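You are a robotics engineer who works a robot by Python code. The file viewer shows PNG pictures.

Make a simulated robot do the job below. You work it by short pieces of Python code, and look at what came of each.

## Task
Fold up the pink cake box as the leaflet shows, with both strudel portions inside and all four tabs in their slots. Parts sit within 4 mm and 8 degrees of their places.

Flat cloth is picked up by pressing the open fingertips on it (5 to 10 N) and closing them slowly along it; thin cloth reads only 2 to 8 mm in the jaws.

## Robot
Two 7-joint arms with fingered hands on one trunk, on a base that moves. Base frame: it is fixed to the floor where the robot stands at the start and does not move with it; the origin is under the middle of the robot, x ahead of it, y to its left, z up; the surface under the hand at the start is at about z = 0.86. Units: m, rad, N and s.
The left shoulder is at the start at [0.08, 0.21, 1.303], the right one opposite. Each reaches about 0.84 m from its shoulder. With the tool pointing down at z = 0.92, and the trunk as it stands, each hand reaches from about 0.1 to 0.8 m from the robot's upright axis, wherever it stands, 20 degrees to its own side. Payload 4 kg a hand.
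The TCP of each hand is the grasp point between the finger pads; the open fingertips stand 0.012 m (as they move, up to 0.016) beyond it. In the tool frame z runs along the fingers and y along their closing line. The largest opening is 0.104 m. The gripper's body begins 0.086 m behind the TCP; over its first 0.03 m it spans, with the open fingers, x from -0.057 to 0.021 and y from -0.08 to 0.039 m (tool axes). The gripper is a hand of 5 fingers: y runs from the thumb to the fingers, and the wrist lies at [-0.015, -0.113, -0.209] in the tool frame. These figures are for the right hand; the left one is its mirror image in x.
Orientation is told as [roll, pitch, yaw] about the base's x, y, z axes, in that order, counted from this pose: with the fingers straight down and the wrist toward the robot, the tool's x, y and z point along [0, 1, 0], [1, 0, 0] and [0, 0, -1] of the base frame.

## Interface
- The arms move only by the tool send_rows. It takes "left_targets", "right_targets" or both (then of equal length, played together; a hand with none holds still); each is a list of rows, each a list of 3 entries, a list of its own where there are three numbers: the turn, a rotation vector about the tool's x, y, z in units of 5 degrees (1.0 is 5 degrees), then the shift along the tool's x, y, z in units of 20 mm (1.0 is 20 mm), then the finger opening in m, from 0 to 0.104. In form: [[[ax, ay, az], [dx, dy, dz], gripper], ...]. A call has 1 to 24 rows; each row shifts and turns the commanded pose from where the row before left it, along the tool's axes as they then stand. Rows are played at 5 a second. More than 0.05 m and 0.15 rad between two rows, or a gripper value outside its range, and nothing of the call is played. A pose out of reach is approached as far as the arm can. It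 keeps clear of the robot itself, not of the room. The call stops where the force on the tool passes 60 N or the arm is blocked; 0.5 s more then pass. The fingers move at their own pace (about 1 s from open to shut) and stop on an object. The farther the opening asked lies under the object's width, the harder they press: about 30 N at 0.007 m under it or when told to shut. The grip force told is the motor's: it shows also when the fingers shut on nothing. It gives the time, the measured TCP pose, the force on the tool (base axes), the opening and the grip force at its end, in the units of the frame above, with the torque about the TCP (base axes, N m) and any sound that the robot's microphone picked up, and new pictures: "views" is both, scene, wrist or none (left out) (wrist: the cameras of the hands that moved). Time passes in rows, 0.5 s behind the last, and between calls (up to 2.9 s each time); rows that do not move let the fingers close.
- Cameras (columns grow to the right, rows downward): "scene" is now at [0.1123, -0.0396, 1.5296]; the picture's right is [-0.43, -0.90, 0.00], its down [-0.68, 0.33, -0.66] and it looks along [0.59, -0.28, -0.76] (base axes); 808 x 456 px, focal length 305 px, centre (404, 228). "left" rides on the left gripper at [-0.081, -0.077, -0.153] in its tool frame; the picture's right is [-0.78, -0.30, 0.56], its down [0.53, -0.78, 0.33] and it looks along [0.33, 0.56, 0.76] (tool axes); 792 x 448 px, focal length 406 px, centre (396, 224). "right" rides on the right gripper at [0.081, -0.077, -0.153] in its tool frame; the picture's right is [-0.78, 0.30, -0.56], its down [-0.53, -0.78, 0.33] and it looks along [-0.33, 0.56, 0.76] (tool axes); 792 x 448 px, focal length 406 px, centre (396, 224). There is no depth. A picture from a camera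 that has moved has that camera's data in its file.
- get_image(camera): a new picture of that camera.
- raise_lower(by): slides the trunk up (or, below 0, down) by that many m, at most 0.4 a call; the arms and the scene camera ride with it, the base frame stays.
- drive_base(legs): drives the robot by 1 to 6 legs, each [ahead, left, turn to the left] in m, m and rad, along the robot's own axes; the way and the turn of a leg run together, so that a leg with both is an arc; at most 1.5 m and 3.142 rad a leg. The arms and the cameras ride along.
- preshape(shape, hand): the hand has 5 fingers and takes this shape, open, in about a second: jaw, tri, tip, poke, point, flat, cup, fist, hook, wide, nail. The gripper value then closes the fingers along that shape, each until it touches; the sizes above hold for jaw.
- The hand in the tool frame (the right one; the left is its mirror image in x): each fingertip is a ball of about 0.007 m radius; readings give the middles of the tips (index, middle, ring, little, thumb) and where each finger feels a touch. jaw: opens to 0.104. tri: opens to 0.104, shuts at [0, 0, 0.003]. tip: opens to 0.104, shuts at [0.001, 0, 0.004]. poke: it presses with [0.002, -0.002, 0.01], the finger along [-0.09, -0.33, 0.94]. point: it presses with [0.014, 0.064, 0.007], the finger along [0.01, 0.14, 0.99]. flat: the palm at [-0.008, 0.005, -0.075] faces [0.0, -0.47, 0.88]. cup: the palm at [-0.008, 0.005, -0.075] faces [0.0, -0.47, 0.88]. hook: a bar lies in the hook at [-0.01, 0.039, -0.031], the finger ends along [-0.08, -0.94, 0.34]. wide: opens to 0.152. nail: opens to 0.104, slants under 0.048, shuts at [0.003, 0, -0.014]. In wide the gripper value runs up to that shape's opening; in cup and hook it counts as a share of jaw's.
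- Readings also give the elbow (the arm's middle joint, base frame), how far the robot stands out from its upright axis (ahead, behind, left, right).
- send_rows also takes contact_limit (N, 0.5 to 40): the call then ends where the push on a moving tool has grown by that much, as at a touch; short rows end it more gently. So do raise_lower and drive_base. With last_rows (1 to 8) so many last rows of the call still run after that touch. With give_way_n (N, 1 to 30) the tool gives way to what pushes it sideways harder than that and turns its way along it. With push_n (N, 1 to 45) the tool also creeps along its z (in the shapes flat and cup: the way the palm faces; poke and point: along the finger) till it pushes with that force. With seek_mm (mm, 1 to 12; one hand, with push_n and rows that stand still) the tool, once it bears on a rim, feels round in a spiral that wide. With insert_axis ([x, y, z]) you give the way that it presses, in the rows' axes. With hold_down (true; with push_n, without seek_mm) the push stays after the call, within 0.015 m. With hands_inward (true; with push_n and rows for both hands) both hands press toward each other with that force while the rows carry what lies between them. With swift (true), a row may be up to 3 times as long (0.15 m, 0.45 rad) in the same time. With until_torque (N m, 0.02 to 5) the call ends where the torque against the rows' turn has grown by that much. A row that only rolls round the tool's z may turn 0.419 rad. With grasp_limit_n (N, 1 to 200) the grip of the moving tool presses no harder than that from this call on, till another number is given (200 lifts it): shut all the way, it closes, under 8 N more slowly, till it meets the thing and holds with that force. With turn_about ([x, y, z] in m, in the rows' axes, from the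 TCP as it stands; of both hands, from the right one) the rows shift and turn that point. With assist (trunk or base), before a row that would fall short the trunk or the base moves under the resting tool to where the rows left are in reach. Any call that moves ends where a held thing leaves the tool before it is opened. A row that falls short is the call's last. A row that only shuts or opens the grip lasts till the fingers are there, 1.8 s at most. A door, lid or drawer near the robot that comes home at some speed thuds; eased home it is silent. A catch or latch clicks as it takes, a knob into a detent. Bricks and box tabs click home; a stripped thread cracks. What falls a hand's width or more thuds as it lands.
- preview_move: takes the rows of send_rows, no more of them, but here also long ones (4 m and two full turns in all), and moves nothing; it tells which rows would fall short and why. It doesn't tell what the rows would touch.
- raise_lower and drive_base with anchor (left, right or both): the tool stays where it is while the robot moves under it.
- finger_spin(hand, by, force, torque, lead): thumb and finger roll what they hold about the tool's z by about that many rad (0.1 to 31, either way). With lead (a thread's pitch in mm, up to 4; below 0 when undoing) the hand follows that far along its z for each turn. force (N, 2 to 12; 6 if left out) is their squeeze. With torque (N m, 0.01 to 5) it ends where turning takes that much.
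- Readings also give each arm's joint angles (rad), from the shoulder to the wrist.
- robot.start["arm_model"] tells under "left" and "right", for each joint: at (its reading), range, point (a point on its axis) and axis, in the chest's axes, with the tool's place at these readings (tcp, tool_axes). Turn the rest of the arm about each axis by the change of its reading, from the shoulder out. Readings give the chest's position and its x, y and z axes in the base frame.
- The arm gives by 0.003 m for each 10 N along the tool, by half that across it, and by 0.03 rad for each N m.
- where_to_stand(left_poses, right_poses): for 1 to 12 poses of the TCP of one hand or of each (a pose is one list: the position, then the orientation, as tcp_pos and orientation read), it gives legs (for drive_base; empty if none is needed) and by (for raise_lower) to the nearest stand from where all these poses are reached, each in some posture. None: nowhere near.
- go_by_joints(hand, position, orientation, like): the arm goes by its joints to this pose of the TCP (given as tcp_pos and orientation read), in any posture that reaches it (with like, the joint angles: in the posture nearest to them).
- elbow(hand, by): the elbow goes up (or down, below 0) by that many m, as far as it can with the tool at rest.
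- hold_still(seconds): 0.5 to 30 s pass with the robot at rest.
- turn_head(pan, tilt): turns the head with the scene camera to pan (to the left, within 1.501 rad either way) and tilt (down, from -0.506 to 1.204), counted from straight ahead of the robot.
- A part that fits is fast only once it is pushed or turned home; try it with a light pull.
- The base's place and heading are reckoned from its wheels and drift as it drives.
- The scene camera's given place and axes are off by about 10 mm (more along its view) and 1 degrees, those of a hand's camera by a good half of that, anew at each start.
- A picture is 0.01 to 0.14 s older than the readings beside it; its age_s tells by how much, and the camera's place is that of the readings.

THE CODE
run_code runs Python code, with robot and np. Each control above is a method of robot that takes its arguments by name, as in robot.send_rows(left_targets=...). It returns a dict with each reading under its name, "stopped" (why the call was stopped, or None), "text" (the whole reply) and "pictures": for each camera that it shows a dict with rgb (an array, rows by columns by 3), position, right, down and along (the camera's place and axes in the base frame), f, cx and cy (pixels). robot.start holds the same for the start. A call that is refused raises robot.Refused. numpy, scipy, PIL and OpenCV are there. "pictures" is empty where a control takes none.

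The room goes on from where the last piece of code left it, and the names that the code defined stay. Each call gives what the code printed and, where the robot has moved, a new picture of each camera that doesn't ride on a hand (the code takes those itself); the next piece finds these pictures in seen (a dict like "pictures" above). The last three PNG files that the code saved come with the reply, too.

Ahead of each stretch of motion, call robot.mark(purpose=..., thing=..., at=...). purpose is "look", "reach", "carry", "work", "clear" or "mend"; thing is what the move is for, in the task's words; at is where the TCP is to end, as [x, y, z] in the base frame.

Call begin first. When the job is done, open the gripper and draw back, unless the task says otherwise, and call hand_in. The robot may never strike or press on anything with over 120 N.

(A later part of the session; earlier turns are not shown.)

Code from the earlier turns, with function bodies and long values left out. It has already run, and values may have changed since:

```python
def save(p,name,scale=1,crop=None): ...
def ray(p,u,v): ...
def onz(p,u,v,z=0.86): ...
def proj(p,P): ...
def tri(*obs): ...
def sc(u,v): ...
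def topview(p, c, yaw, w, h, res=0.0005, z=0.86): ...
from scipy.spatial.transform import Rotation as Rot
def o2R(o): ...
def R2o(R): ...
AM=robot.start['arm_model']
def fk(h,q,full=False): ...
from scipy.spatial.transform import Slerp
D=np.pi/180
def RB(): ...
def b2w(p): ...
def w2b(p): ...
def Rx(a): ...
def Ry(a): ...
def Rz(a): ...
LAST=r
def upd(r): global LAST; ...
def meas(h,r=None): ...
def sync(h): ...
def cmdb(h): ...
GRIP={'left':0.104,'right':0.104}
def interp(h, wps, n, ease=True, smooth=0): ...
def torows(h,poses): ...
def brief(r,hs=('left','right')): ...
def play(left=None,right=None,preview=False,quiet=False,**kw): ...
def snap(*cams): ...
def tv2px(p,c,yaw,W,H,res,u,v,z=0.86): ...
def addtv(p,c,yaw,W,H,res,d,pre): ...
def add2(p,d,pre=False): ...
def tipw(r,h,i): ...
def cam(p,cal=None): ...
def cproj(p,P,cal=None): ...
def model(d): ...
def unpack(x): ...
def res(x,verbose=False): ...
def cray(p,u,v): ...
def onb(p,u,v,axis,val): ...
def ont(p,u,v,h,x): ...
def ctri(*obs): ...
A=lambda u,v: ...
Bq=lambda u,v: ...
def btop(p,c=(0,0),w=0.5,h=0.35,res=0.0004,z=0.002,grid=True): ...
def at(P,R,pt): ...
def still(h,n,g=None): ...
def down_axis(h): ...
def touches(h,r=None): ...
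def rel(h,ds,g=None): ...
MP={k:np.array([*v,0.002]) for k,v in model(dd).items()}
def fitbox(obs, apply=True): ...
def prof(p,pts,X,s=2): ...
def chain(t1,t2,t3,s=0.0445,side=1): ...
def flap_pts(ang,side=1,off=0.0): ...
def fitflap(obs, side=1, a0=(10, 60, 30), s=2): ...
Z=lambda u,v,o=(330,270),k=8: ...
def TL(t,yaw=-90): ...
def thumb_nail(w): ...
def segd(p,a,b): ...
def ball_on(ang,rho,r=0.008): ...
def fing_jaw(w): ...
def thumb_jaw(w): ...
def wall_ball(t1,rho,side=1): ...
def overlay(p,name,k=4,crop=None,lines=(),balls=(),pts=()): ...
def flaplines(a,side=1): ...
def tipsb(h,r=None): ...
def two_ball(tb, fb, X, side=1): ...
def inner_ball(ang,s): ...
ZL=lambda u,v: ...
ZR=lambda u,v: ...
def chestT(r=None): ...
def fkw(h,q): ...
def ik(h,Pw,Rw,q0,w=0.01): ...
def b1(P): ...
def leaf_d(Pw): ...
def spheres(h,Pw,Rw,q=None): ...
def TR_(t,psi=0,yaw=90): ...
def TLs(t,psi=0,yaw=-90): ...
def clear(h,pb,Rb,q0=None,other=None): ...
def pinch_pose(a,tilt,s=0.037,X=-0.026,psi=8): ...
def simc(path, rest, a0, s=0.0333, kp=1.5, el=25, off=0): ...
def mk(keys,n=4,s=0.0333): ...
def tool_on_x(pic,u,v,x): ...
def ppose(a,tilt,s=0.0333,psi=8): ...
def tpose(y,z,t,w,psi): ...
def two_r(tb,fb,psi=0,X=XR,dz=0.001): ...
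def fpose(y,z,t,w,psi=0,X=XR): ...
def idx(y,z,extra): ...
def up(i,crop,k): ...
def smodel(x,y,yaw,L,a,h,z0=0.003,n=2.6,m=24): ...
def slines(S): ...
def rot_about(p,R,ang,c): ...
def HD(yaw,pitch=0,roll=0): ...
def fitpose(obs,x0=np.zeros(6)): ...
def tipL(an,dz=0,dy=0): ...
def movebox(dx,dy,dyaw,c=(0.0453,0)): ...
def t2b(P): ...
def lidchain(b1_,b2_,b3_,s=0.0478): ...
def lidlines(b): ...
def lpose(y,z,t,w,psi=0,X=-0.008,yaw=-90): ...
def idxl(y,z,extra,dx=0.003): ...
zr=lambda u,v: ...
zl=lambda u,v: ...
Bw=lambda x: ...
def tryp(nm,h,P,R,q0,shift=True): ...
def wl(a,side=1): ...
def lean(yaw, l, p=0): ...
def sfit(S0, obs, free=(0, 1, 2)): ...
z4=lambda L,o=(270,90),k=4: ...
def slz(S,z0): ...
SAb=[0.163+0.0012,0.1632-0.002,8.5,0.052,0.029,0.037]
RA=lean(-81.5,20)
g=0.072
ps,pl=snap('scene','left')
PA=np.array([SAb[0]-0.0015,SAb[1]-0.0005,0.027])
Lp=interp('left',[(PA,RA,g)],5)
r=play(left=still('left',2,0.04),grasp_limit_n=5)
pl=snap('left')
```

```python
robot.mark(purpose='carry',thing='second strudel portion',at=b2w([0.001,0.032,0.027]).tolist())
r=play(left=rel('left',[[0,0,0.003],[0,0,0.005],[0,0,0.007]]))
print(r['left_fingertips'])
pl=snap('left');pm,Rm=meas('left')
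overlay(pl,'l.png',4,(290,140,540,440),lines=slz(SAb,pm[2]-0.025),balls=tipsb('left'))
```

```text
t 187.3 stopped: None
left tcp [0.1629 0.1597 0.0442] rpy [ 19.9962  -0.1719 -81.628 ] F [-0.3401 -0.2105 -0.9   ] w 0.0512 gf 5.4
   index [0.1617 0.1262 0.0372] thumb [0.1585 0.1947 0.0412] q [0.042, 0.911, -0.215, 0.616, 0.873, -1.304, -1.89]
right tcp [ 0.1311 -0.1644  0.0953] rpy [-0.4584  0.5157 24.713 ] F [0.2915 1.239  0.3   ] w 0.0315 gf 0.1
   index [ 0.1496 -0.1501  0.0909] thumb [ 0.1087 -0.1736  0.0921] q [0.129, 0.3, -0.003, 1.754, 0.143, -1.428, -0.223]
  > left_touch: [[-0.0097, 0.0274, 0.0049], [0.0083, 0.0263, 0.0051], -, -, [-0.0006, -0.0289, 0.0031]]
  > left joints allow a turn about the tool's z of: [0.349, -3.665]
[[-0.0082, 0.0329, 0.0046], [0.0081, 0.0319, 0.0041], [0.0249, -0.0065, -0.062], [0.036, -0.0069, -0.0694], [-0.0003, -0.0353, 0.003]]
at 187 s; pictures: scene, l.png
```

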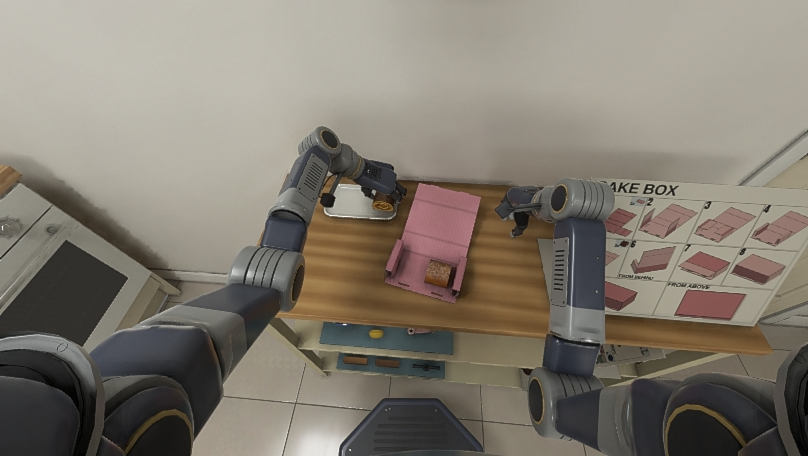

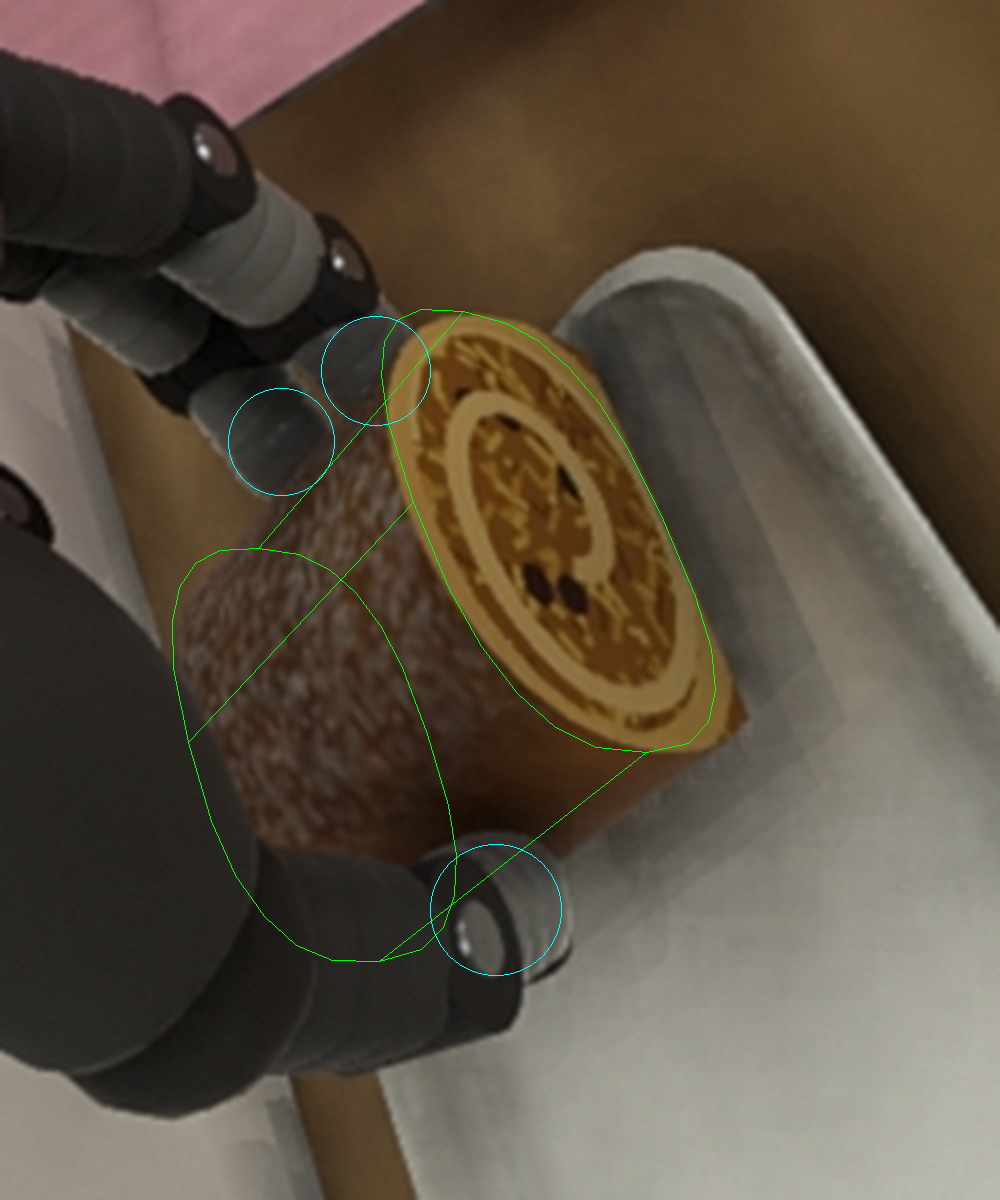

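```python
p0,R0_=cmdb('left');g=0.04;RP=lean(0,20)
sl=Slerp([0,1],Rot.from_matrix([R0_,RP]))
Lp=interp('left',[(p0+[-0.015,-0.008,0.045],sl(0.08).as_matrix(),g),([0.11,0.13,0.105],sl(0.3).as_matrix(),g),([0.015,0.042,0.103],sl(0.93).as_matrix(),g),([0.002,0.031,0.088],RP,g),([0.002,0.031,0.066],RP,g)],17,smooth=1)
q=None
for a in Lp:
    c=clear('left',a[0],a[1],q);q=c[0];print(a[0].round(3),round(R2o(a[1])[2]/D),c[1:4],q)
    assert c[3]>0.02 and c[1]<0.003
r=play(left=Lp)
ps,pl=snap('scene','left')
save(pl,'l.png',2);save(ps,'s.png',6,(370,180,510,320))
```

```text
[0.156 0.157 0.061] -79 (np.float64(0.0), 'hands', np.float64(0.222)) [ 0.05  0.87 -0.22  0.75  0.84 -1.33 -1.78]
[0.149 0.153 0.079] -76 (np.float64(0.0), 'hands', np.float64(0.216)) [ 0.06  0.82 -0.22  0.89  0.8  -1.36 -1.66]
[0.14  0.148 0.09 ] -71 (np.float64(0.0), 'hands', np.float64(0.211)) [ 0.06  0.76 -0.22  1.03  0.76 -1.37 -1.54]
[0.129 0.142 0.096] -66 (np.float64(0.0), 'hands', np.float64(0.2)) [ 0.05  0.7  -0.22  1.15  0.7  -1.36 -1.41]
[0.118 0.135 0.101] -61 (np.float64(0.0), 'hands', np.float64(0.188)) [ 0.03  0.64 -0.22  1.27  0.62 -1.35 -1.27]
[0.107 0.126 0.104] -55 (np.float64(0.0), 'hands', np.float64(0.176)) [ 0.01  0.57 -0.23  1.38  0.53 -1.33 -1.13]
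[0.095 0.116 0.105] -49 (np.float64(0.0), 'hands', np.float64(0.162)) [-0.02  0.52 -0.24  1.47  0.43 -1.31 -0.98]
[0.084 0.106 0.104] -43 (np.float64(0.0), 'hands', np.float64(0.141)) [-0.06  0.46 -0.25  1.55  0.32 -1.3  -0.82]
[0.072 0.095 0.104] -37 (np.float64(0.0), 'hands', np.float64(0.121)) [-0.11  0.42 -0.26  1.61  0.2  -1.29 -0.66]
[0.061 0.084 0.104] -30 (np.float64(0.0), 'hands', np.float64(0.103)) [-0.16  0.38 -0.28  1.66  0.07 -1.3  -0.49]
[0.05  0.074 0.104] -24 (np.float64(0.0), 'hands', np.float64(0.086)) [-0.22  0.36 -0.3   1.69 -0.05 -1.33 -0.32]
[0.039 0.064 0.104] -18 (np.float64(0.0), 'hands', np.float64(0.072)) [-0.27  0.34 -0.32  1.71 -0.16 -1.36 -0.17]
[0.029 0.055 0.103] -13 (np.float64(0.0), 'hands', np.float64(0.061)) [-0.32  0.34 -0.34  1.72 -0.26 -1.41 -0.02]
[0.019 0.046 0.102] -8 (np.float64(0.0), 'hands', np.float64(0.053)) [-0.37  0.34 -0.35  1.72 -0.34 -1.46  0.11]
[0.01  0.038 0.096] -4 (np.float64(0.0), 'hands', np.float64(0.049)) [-0.41  0.33 -0.36  1.7  -0.4  -1.5   0.22]
[0.004 0.033 0.084] 0 (np.float64(0.0), 'hands', np.float64(0.049)) [-0.44  0.32 -0.37  1.67 -0.45 -1.51  0.32]
[0.002 0.031 0.066] 0 (np.float64(0.0), 'hands', np.float64(0.059)) [-0.44  0.29 -0.38  1.64 -0.47 -1.46  0.35]
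t 191.2 stopped: None
left tcp [0.0018 0.0295 0.0663] rpy [20.2254  0.1719  0.0758] F [-0.4454 -0.0405  0.1   ] w 0.0509 gf 5.2
   index [0.0346 0.0234 0.0591] thumb [-0.0316  0.0305  0.0635] q [-0.435, 0.29, -0.394, 1.649, -0.464, -1.475, 0.347]
right tcp [ 0.131  -0.1647  0.0953] rpy [-0.4584  0.4011 24.713 ] F [-0.4171  1.6236  0.3   ] w 0.0315 gf 0.1
   index [ 0.1496 -0.1503  0.0909] thumb [ 0.1087 -0.1739  0.0921] q [0.129, 0.302, -0.003, 1.749, 0.143, -1.428, -0.223]
  > left_touch: [[-0.0089, 0.0266, 0.0053], [0.0082, 0.0272, 0.0064], -, -, [0.0003, -0.0293, 0.0043]]
  > left joints allow a turn about the tool's z of: [3.665, -2.618]
at 191 s; pictures: scene, l.png, s.png
```

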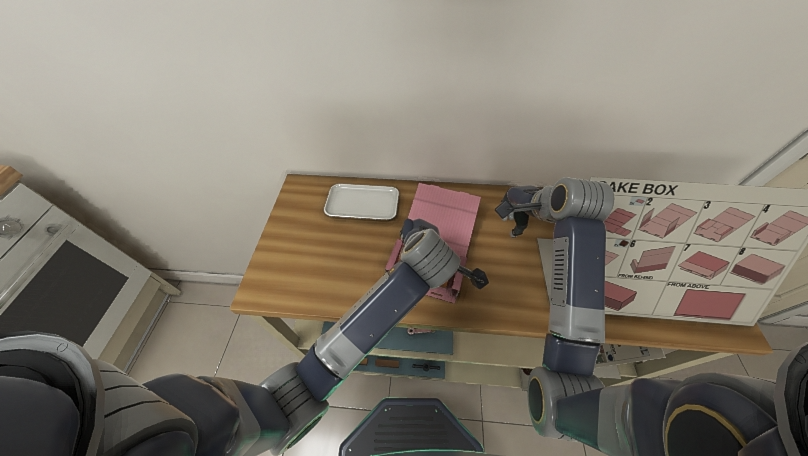

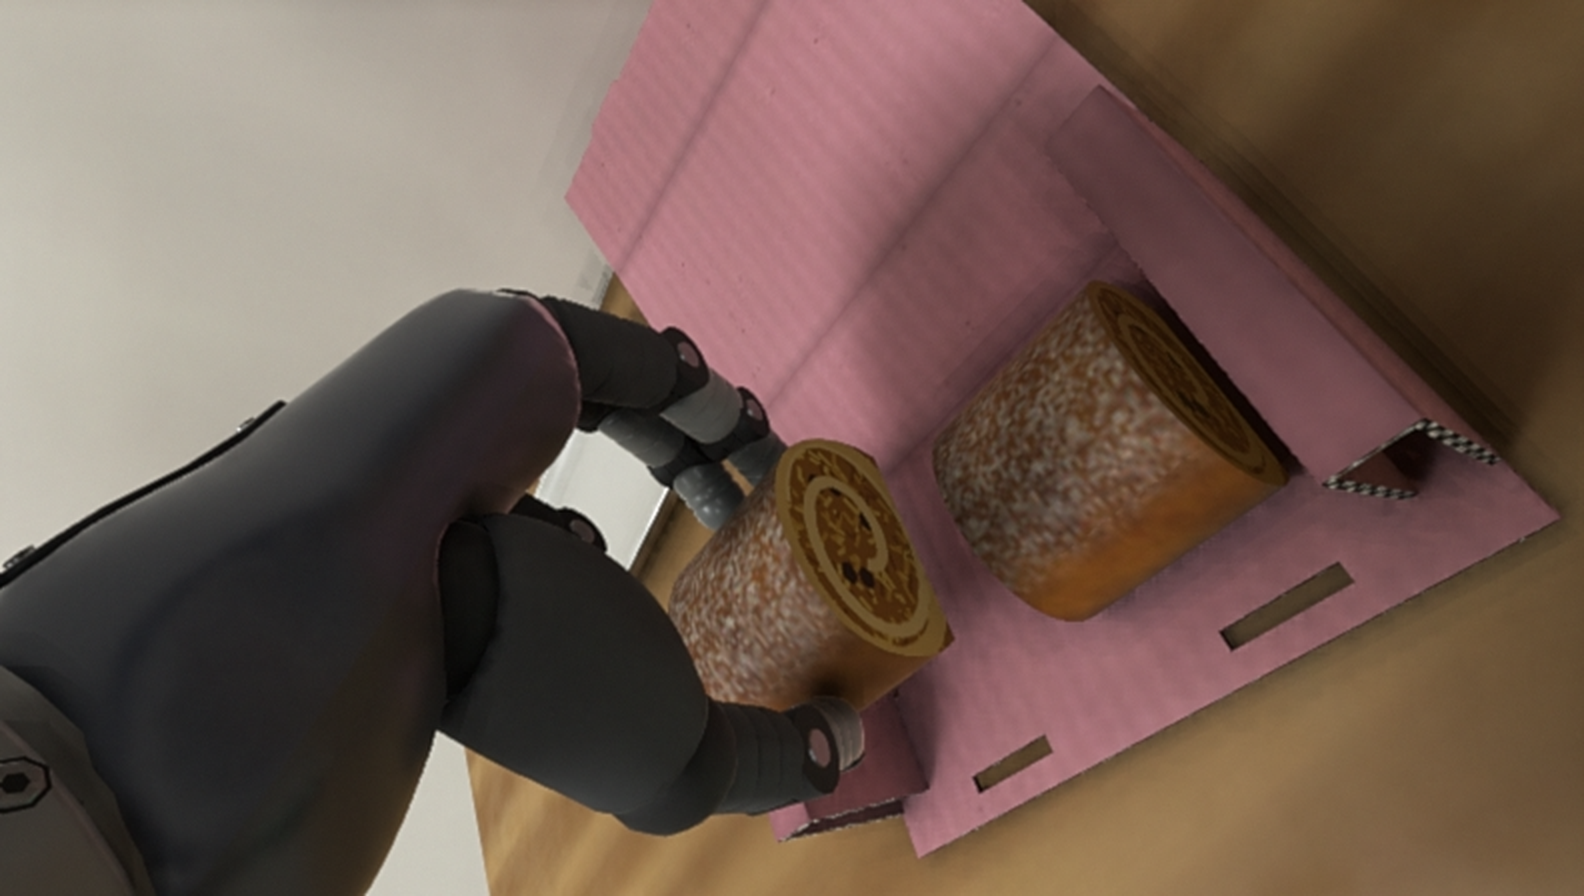

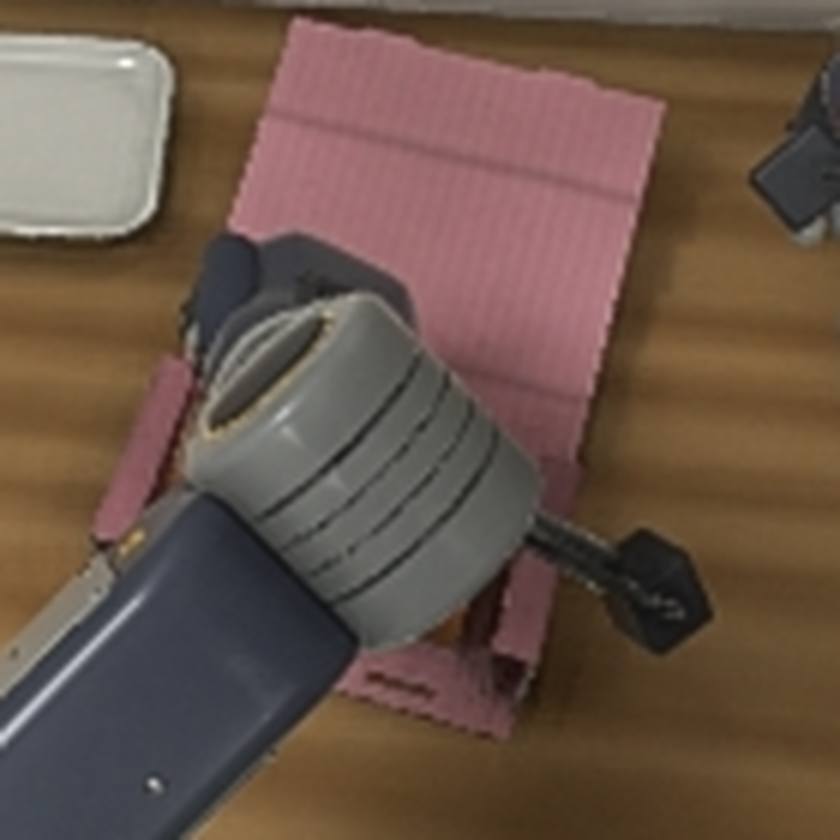

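```python
obs=[(pl,'FR',1558,515),(pl,'SFR',1287,606),(pl,'RRF',1498,461),(pl,'SFL',1013,763),(pl,'FL',920,856)]
fitbox(obs,apply=False);x=fitpose(obs+[(pl,(-0.0432,-0.083,0.0455),1422,425),(pl,(-0.043,-0.0685,0.0455),1326,486),(pl,(0.043,-0.084,0.0465),1099,86),(pl,(0.043,-0.068,0.0465),1047,148)])
pm,Rm=meas('left')
overlay(pl,'l.png',4,(320,100,700,430),lines=slz([pm[0]-0.0015,pm[1]+0.001,90,0.052,0.029,0.037],pm[2]-0.0255)+slz([-0.0005,-0.0325,90,0.052,0.029,0.037],0.002),pts=[MP['SFL'],MP['SFR']])
```

```text
shift [ 0.0009 -0.0009  0.    ] dyaw 0.09810178049871471 res [ 0.5 -0.3 -2.5 -0.1  2.  -1.  -1.5  0.6 -1.4  1.3]
[ 0.0016 -0.0014 -0.0001] [ 1.1 -0.4 -0.1] [ 1.8 -1.5 -1.2 -2.   3.6 -2.  -1.8 -1.3 -2.8 -0.5 -0.3  0.8 -0.5  0.3
  1.3  1.8 -2.1  4.3]
at 191 s; pictures: l.png
```

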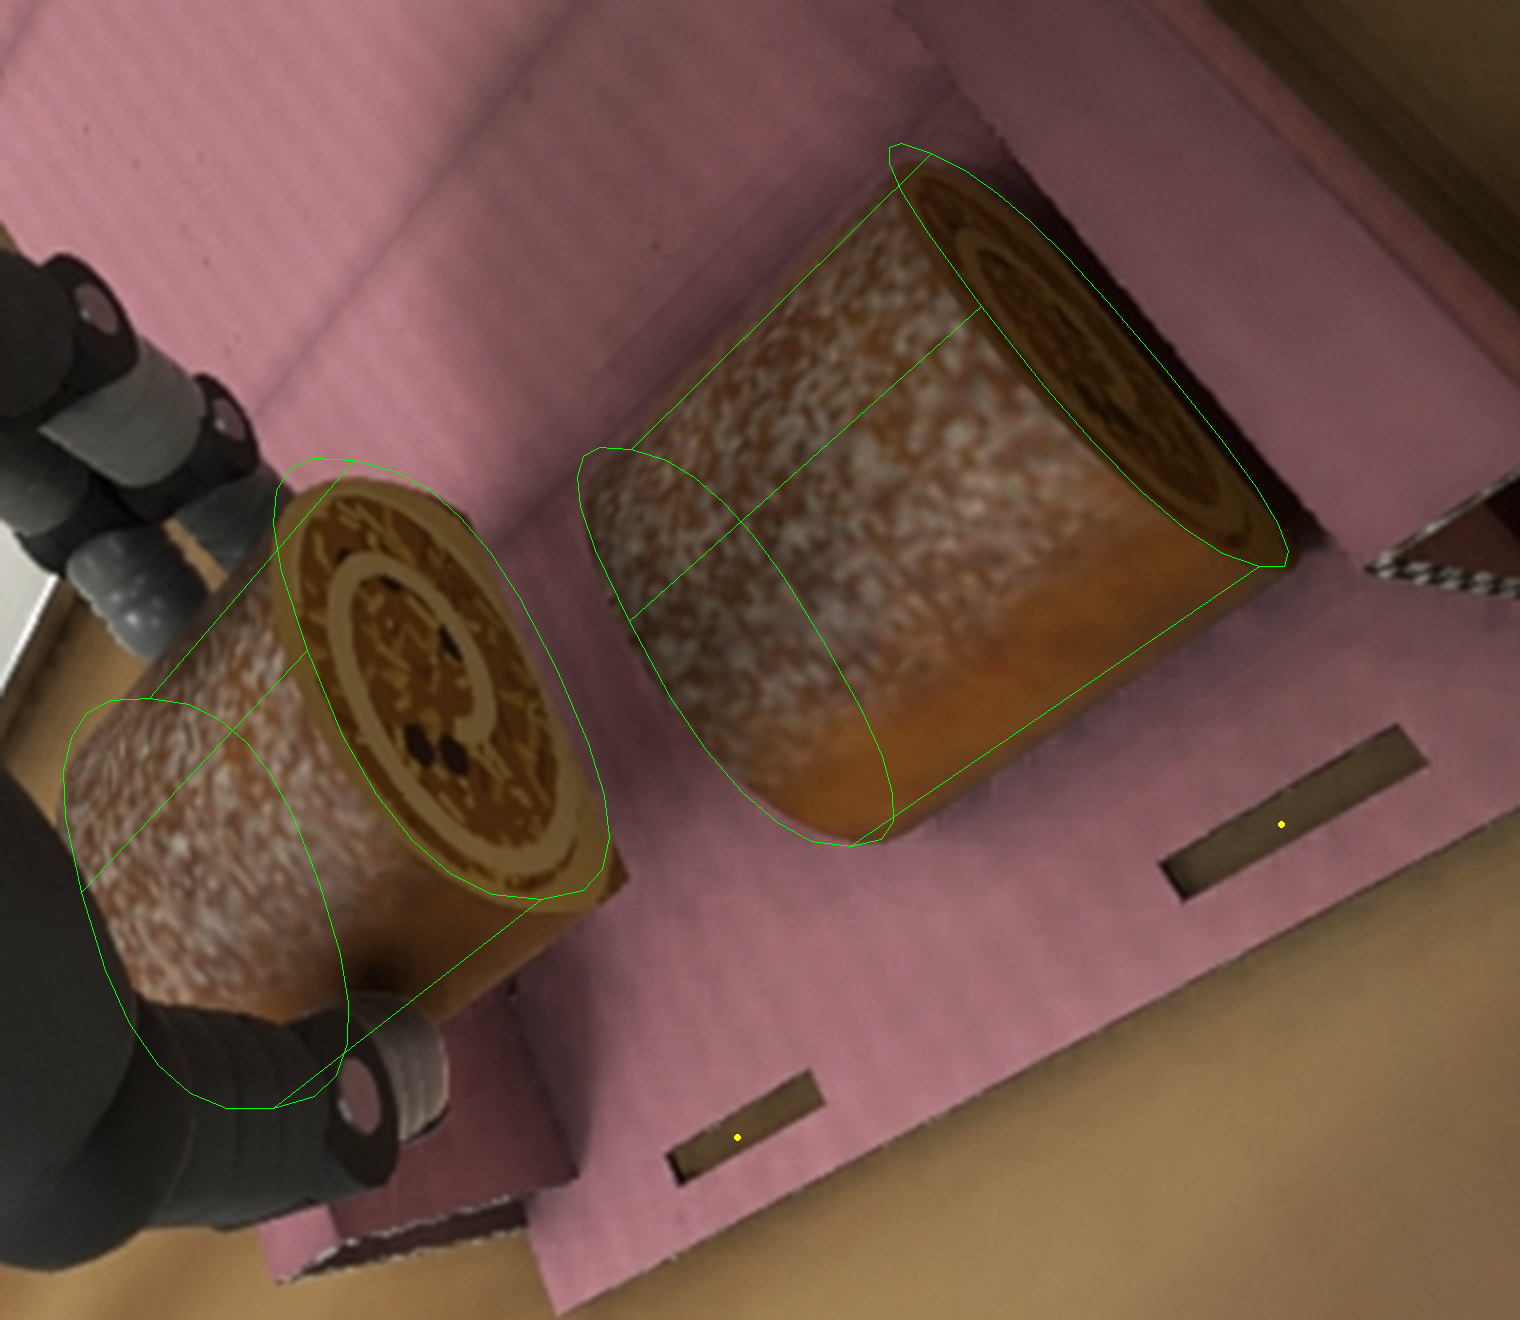

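```python
movebox(0.001,-0.001,0.1,c=(0,0))
Lp=interp('left',[([0.0025,0.0325,0.0268],RP,g)],5)
r=play(left=Lp)
pl=snap('left');pm,Rm=meas('left')
overlay(pl,'l.png',4,(320,100,700,430),lines=slz([0,0.032,90,0.052,0.029,0.037],0.002)+slz([-0.0015,-0.0315,90,0.052,0.029,0.037],0.002),pts=[MP['SFL'],MP['SFR']])
```

```text
t 192.7 stopped: None
left tcp [0.0023 0.0321 0.0283] rpy [20.2254  0.1719 -0.0815] F [-0.0128 -0.3603 -1.    ] w 0.0505 gf 5.0
   index [0.0352 0.0259 0.0211] thumb [-0.0331  0.0334  0.0249] q [-0.426, 0.243, -0.396, 1.564, -0.487, -1.356, 0.401]
right tcp [ 0.1298 -0.164   0.0952] rpy [-0.4584  0.4011 24.613 ] F [-0.3277  0.1504 -0.3   ] w 0.0315 gf 0.1
   index [ 0.1484 -0.1497  0.0908] thumb [ 0.1074 -0.1732  0.092 ] q [0.129, 0.302, -0.003, 1.749, 0.143, -1.428, -0.223]
  > left_touch: [[-0.0084, 0.0274, 0.0049], [0.0088, 0.025, 0.0062], -, -, [0.0003, -0.0297, 0.0038]]
  > left joints allow a turn about the tool's z of: [2.967, -2.094]
at 193 s; pictures: scene, l.png
```

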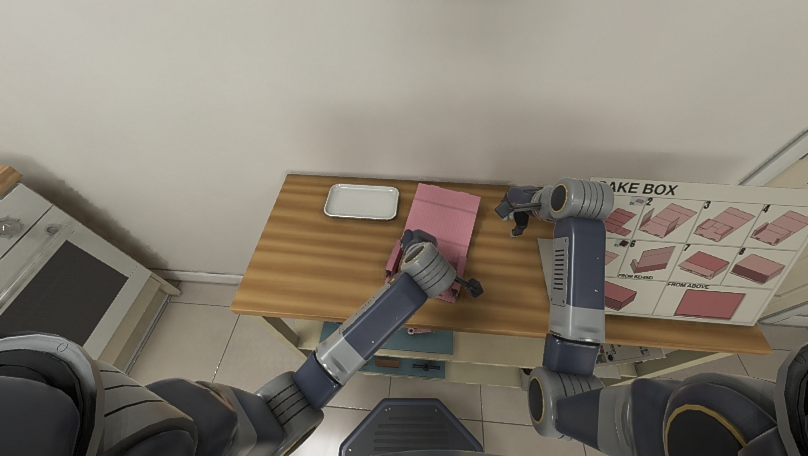

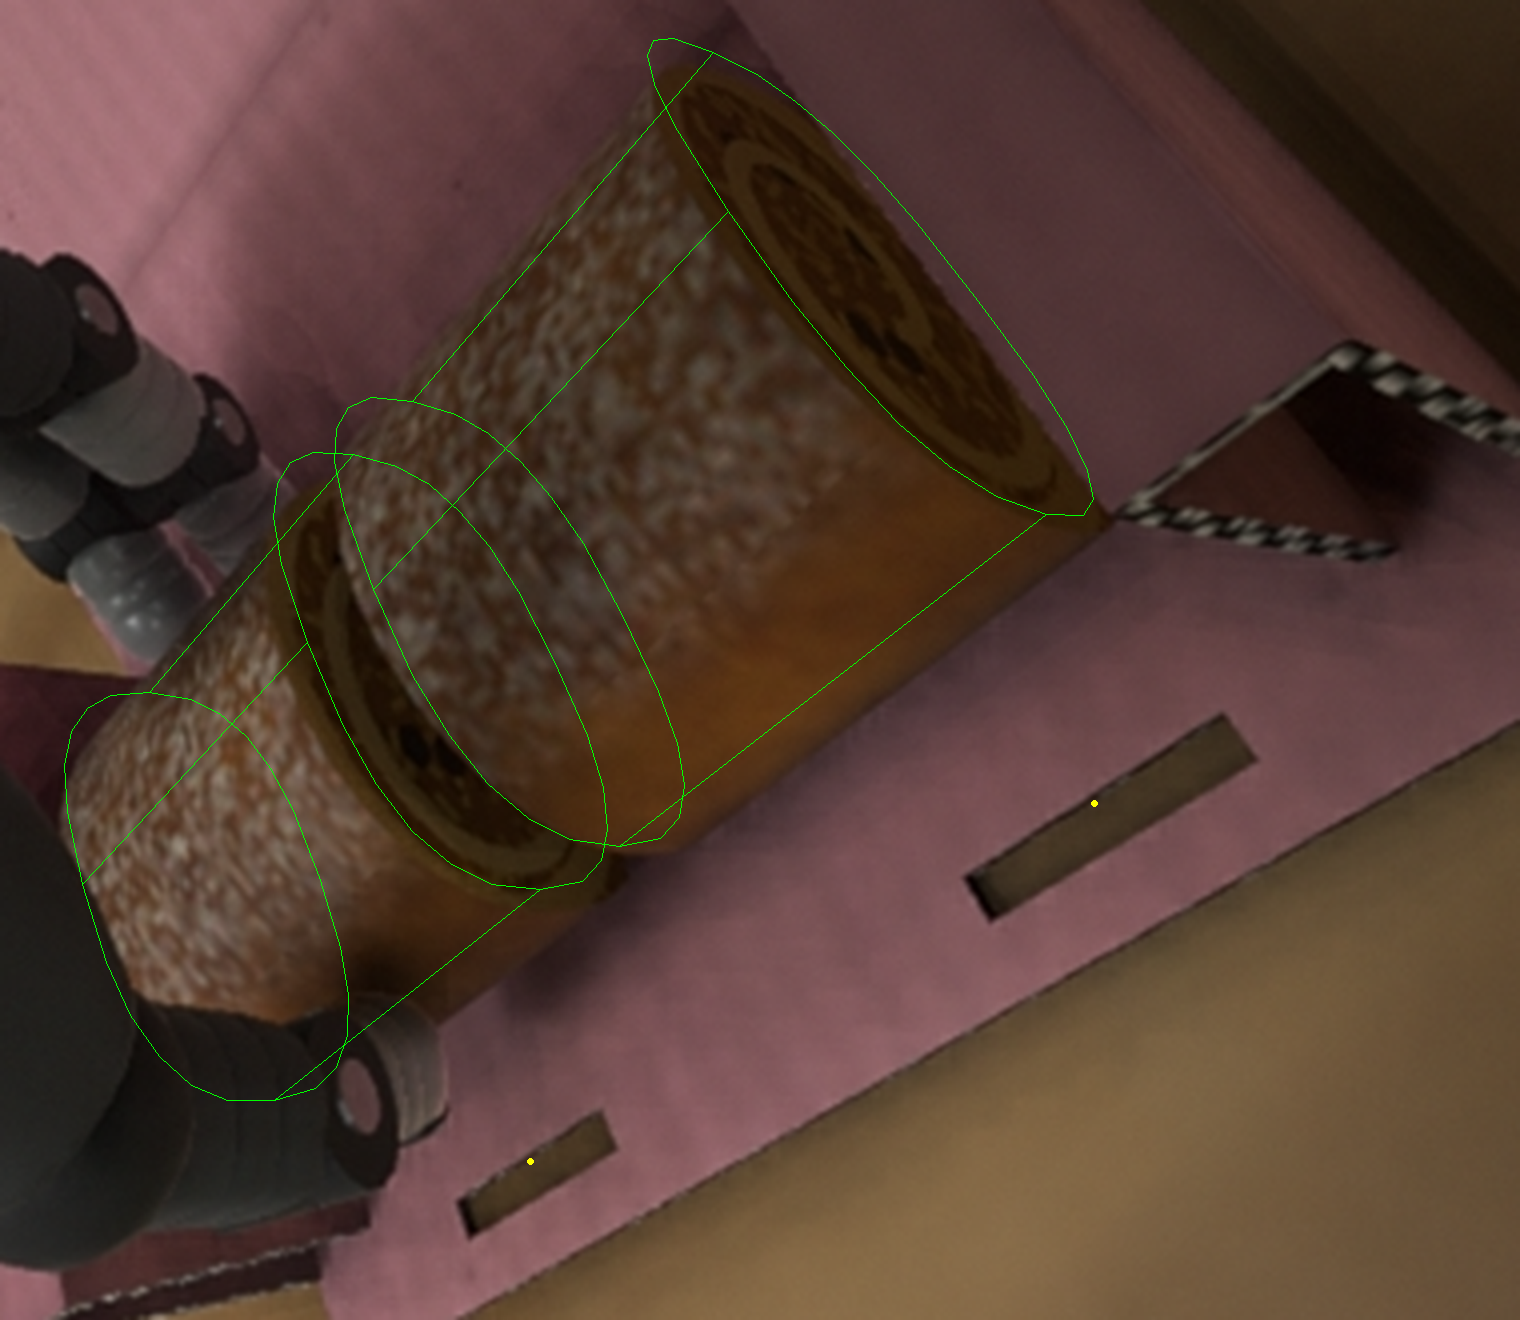

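```python
robot.mark(purpose='clear',thing='second strudel portion',at=b2w(cmdb('left')[0]).tolist())
p0,R0_=cmdb('left')
r=play(left=[(p0+[0,0,-0.0008],R0_,0.04),(p0+[0,0,-0.0008],R0_,0.068)],quiet=True)
robot.mark(purpose='reach',thing='lid of the cake box',at=b2w([0.19,-0.02,0.03]).tolist())
r=upd(robot.preshape(shape='hook',hand='right'));GRIP['right']=0.104;sync('right');brief(r)
print(r['right_fingertips'],r['left_fingertips'])
ps,pl,pr=snap('scene','left','right')
save(pl,'l.png',1);save(pr,'r.png',2);save(ps,'s.png',6,(390,160,570,310))
```

```text
t 196.0 stopped: None
left tcp [0.0022 0.0325 0.0278] rpy [20.2254  0.1719 -0.0815] F [-1.3831  0.9093  0.1   ] w 0.0699 gf 0.1
   index [0.0436 0.0251 0.0207] thumb [-0.0398  0.0336  0.0255] q [-0.426, 0.241, -0.396, 1.564, -0.487, -1.353, 0.401]
right tcp [ 0.1298 -0.164   0.0953] rpy [-0.4584  0.4011 24.613 ] F [-0.2227 -0.0199 -0.2   ] w 0.0401 gf 0.0
   index [ 0.1581 -0.1425  0.1115] thumb [ 0.1559 -0.0985  0.1378] q [0.129, 0.302, -0.003, 1.749, 0.143, -1.428, -0.223]
[[0.0076, 0.0346, -0.0165], [-0.0096, 0.0375, -0.009], [-0.0288, 0.0342, -0.0136], [-0.0473, 0.024, -0.0294], [0.0483, 0.0507, -0.0432]] [[-0.0093, 0.0415, 0.004], [0.0093, 0.0416, 0.0051], [0.025, -0.0071, -0.0549], [0.037, -0.0089, -0.0618], [0.0002, -0.042, 0.0027]]
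at 196 s; pictures: scene, l.png, r.png, s.png
```

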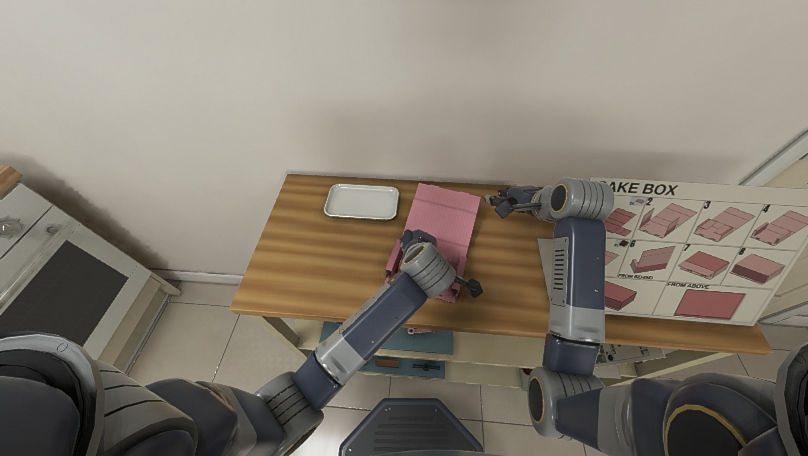

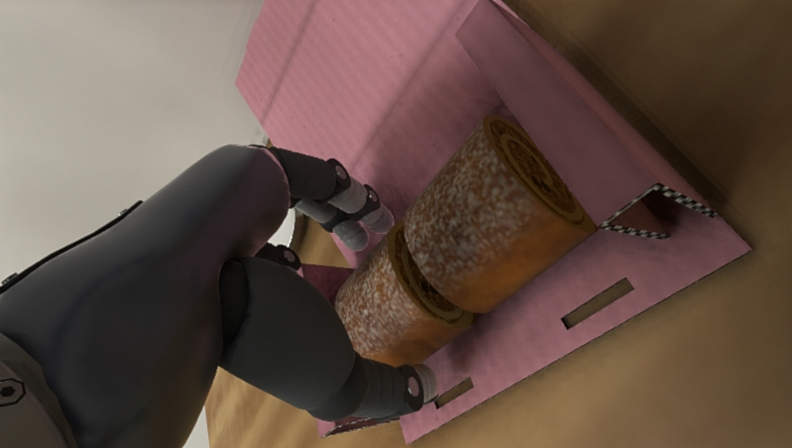

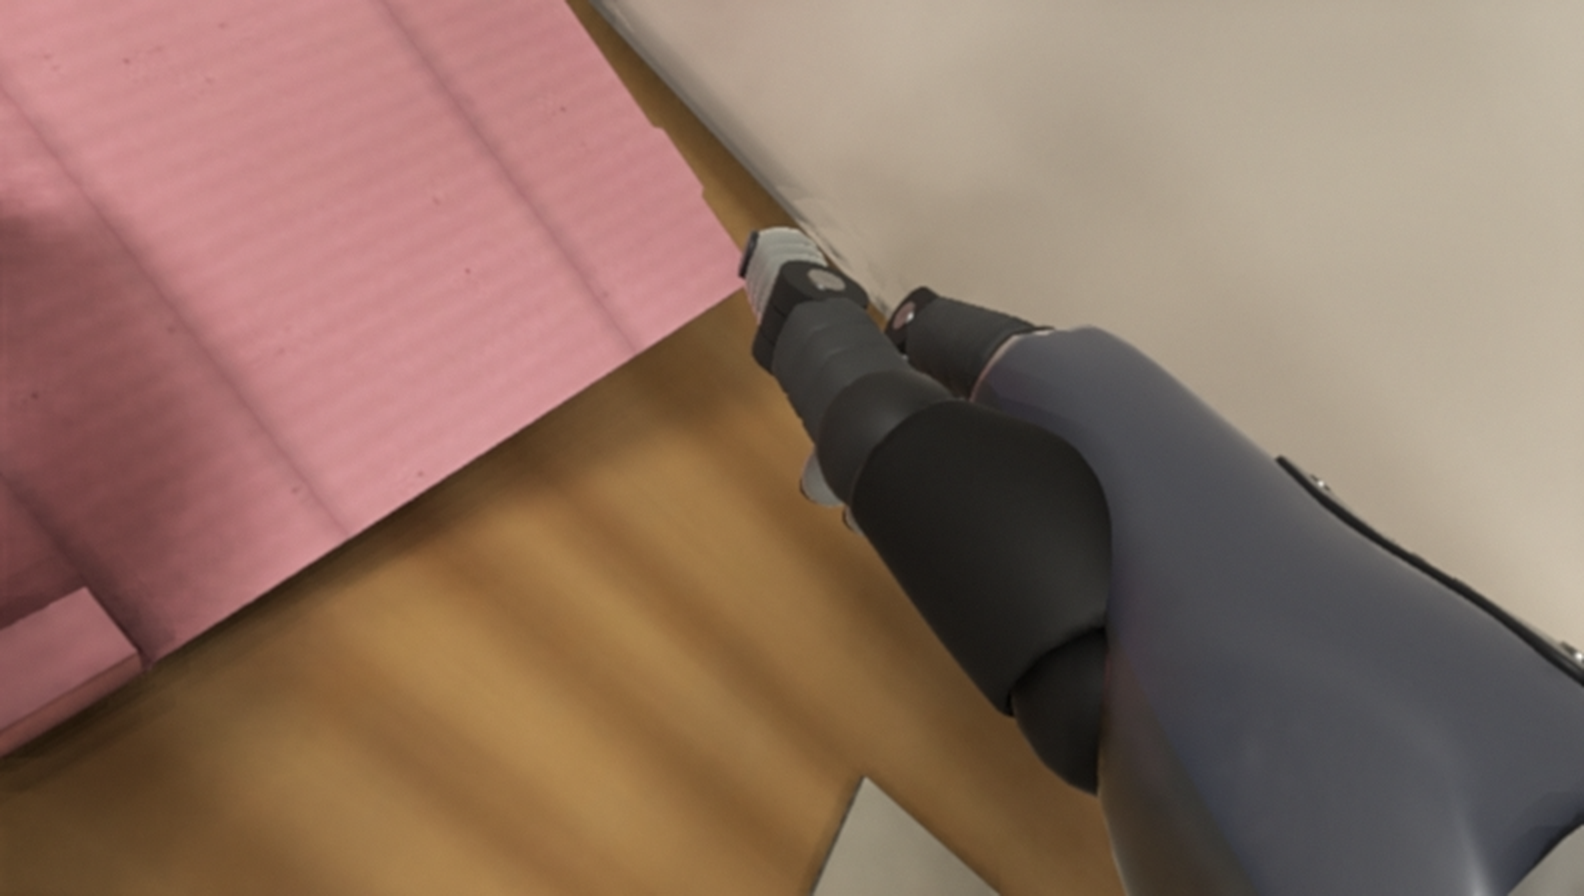

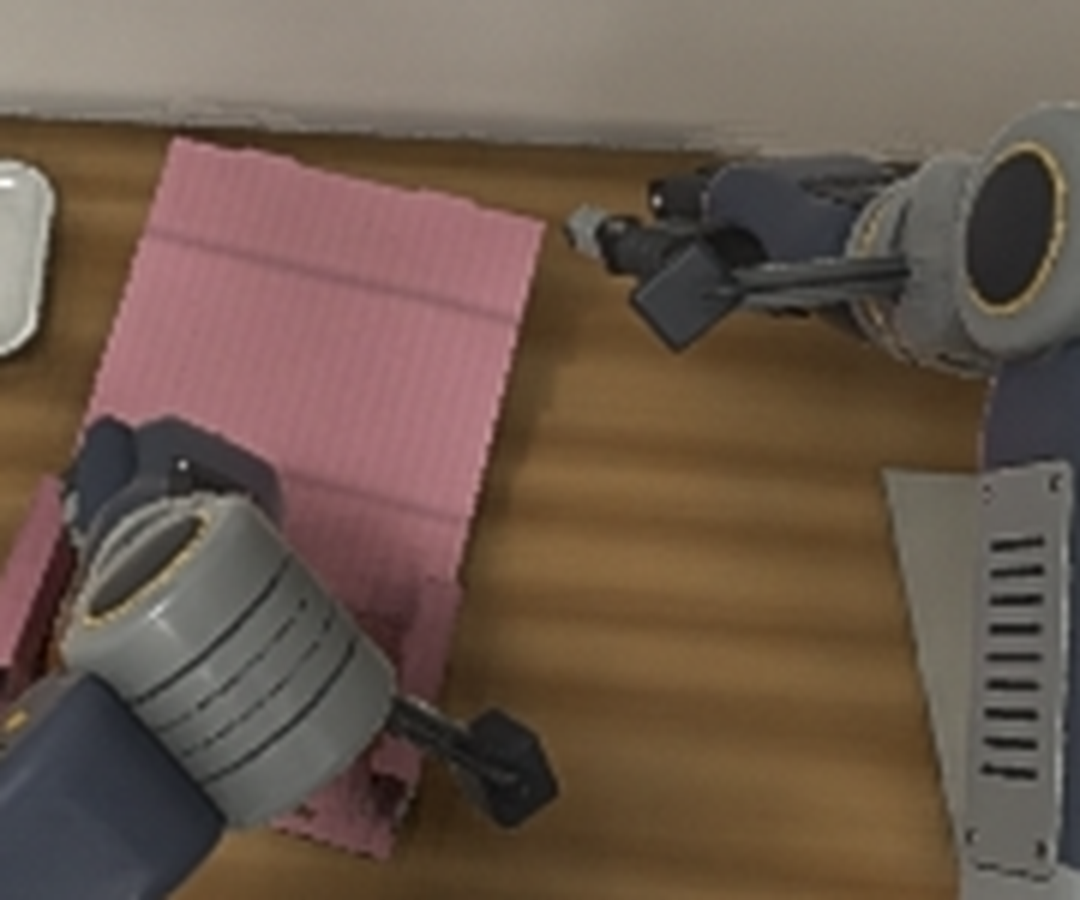

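```python
HT=np.array(LAST['right_fingertips']);print(AM['right']['range'])
def RH(yaw=12,p=0,l=-12): return HD(yaw,p)@Ry(l)
print((HT@RH().T).round(4))
if (HT@RH().T)[3,2]>(HT@HD(12).T)[3,2]: print('wrong lean sign')
def hookpose(cx,cz,Y=0.012,**k):
    R=RH(**k);return (at([cx,Y,cz],R,HT[0]),R,0.104)
def arc1(th,r=0.170): t=th*D;return 0.0453+r*np.cos(t)+0.008*np.sin(t),0.001+r*np.sin(t)-0.008*np.cos(t)
def arc2(th,r=0.1205): t=th*D;return 0.0453+r*np.cos(t)+0.008*np.sin(t),0.0505+r*np.sin(t)-0.008*np.cos(t)
for pm_ in (0,15,30):
    print('pitch',pm_);q=None
    pts=[(0.245,0.03),arc1(16),arc1(40),arc1(70),arc1(95),arc2(115),arc2(135),(-0.036,0.10),(-0.036,0.062)]
    for i,(cx,cz) in enumerate(pts):
        P,R,_=hookpose(cx,cz,p=pm_*min(1,max(0,(i-1)/4)))
        c=clear('right',P,R,q);q=c[0];print(np.round([cx,cz],3),P.round(3),c[1],c[5],q)
print('left')
for yaw,p in ((-55,40),(-70,40),(-70,34),(-45,40),(-55,48)):
    R=HD(yaw,p);P=at([-0.026,0.077,0.054],R,[-0.008,0.027,0.004]);print(yaw,p,P.round(3),clear('left',P,R))
```

```text
[[-1.8675, 1.8675], [-1.15192, 2.16421], [-2.56563, 2.56563], [0.03491, 2.56563], [-2.86234, 2.86234], [-2.00713, 2.00713], [-3.00197, 3.00197]]
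[[ 0.0316  0.0178  0.0146]
 [ 0.0382  0.0004  0.0108]
 [ 0.0387 -0.0177  0.0193]
 [ 0.0318 -0.0343  0.0386]
 [ 0.0379  0.0655  0.0322]]
wrong lean sign
pitch 0
[0.245 0.03 ] [ 0.213 -0.006  0.015] 0.0002 0.163 [-0.23  0.71 -0.2   0.87 -0.37 -1.1   0.53]
[0.211 0.04 ] [ 0.179 -0.006  0.026] 0.0 0.175 [-0.25  0.61 -0.21  1.06 -0.38 -1.2   0.53]
[0.181 0.104] [ 0.149 -0.006  0.09 ] 0.0 0.19 [-0.27  0.6  -0.21  1.31 -0.37 -1.43  0.47]
[0.111 0.158] [ 0.079 -0.006  0.143] 0.0 0.205 [-0.35  0.54 -0.25  1.6  -0.41 -1.7   0.47]
[0.038 0.171] [ 0.007 -0.006  0.156] 0.0 0.218 [-0.44  0.46 -0.31  1.79 -0.48 -1.87  0.54]
[0.002 0.163] [-0.03  -0.006  0.149] 0.0 0.226 [-0.5   0.39 -0.35  1.86 -0.52 -1.92  0.61]
[-0.034  0.141] [-0.066 -0.006  0.127] 0.0 0.235 [-0.55  0.3  -0.4   1.89 -0.57 -1.91  0.71]
[-0.036  0.1  ] [-0.068 -0.006  0.085] 0.0 0.243 [-0.54  0.21 -0.41  1.83 -0.58 -1.78  0.78]
[-0.036  0.062] [-0.068 -0.006  0.047] 0.0 0.247 [-0.53  0.15 -0.41  1.75 -0.59 -1.67  0.84]
pitch 15
[0.245 0.03 ] [ 0.213 -0.006  0.015] 0.0002 0.163 [-0.23  0.71 -0.2   0.87 -0.37 -1.1   0.53]
[0.211 0.04 ] [ 0.179 -0.006  0.026] 0.0 0.175 [-0.25  0.61 -0.21  1.06 -0.38 -1.2   0.53]
[0.181 0.104] [ 0.15  -0.006  0.087] 0.0 0.192 [-0.27  0.55 -0.23  1.34 -0.42 -1.37  0.51]
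[0.111 0.158] [ 0.082 -0.005  0.139] 0.0 0.211 [-0.35  0.45 -0.28  1.66 -0.51 -1.58  0.53]
[0.038 0.171] [ 0.01  -0.005  0.15 ] 0.0 0.229 [-0.46  0.32 -0.37  1.85 -0.66 -1.69  0.64]
[0.002 0.163] [-0.025 -0.005  0.14 ] 0.0 0.242 [-0.52  0.21 -0.44  1.9  -0.79 -1.69  0.75]
[-0.034  0.141] [-0.061 -0.005  0.118] 0.0 0.252 [-0.58  0.14 -0.49  1.89 -0.85 -1.71  0.86]
[-0.036  0.1  ] [-0.063 -0.005  0.077] 0.0 0.251 [-0.57  0.06 -0.49  1.81 -0.87 -1.59  0.97]
[-0.036  0.062] [-0.063 -0.005  0.039] 0.0 0.247 [-0.56  0.02 -0.48  1.71 -0.89 -1.49  1.06]
pitch 30
[0.245 0.03 ] [ 0.213 -0.006  0.015] 0.0002 0.163 [-0.23  0.71 -0.2   0.87 -0.37 -1.1   0.53]
[0.211 0.04 ] [ 0.179 -0.006  0.026] 0.0 0.175 [-0.25  0.61 -0.21  1.06 -0.38 -1.2   0.53]
[0.181 0.104] [ 0.151 -0.005  0.085] 0.0 0.194 [-0.27  0.51 -0.24  1.37 -0.47 -1.31  0.55]
[0.111 0.158] [ 0.084 -0.005  0.135] 0.0 0.218 [-0.35  0.36 -0.32  1.69 -0.63 -1.45  0.62]
[0.038 0.171] [ 0.015 -0.004  0.144] 0.0001 0.233 [-0.46  0.19 -0.43  1.85 -0.87 -1.51  0.78]
[0.002 0.163] [-0.018 -0.003  0.133] 0.0001 0.246 [-0.52  0.06 -0.5   1.84 -1.09 -1.47  0.98]
[-0.034  0.141] [-0.054 -0.003  0.111] 0.0 0.257 [-0.58  0.   -0.56  1.81 -1.16 -1.52  1.09]
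[-0.036  0.1  ] [-0.056 -0.003  0.07 ] 0.0 0.252 [-0.57 -0.04 -0.55  1.7  -1.19 -1.45  1.22]
[-0.036  0.062] [-0.056 -0.003  0.032] 0.0 0.248 [-0.57 -0.06 -0.55  1.59 -1.21 -1.39  1.34]
left
-55 40 [-0.033  0.101  0.04 ] (array([ 0.07,  0.14,  0.22,  1.32,  1.32, -1.53, -1.68]), np.float64(0.0004), 'hands', np.float64(0.212), 'leaf', np.float64(0.365))
-70 40 [-0.026  0.102  0.04 ] (array([ 0.03,  0.36,  0.3 ,  1.06,  1.19, -1.78, -1.79]), np.float64(0.0004), 'hands', np.float64(0.211), 'leaf', np.float64(0.363))
-70 34 [-0.027  0.103  0.042] (array([ 0.04,  0.35,  0.24,  1.16,  1.14, -1.75, -1.71]), np.float64(0.0004), 'hands', np.float64(0.206), 'leaf', np.float64(0.358))
-45 40 [-0.037  0.099  0.04 ] (array([ 0.11, -0.01,  0.14,  1.46,  1.37, -1.32, -1.64]), np.float64(0.0005), 'hands', np.float64(0.213), 'leaf', np.float64(0.365))
-55 48 [-0.032  0.099  0.037] (array([ 0.04,  0.15,  0.29,  1.19,  1.44, -1.57, -1.81]), np.float64(0.0005), 'hands', np.float64(0.218), 'leaf', np.float64(0.371))
at 196 s; pictures: none, as the robot has not moved
```

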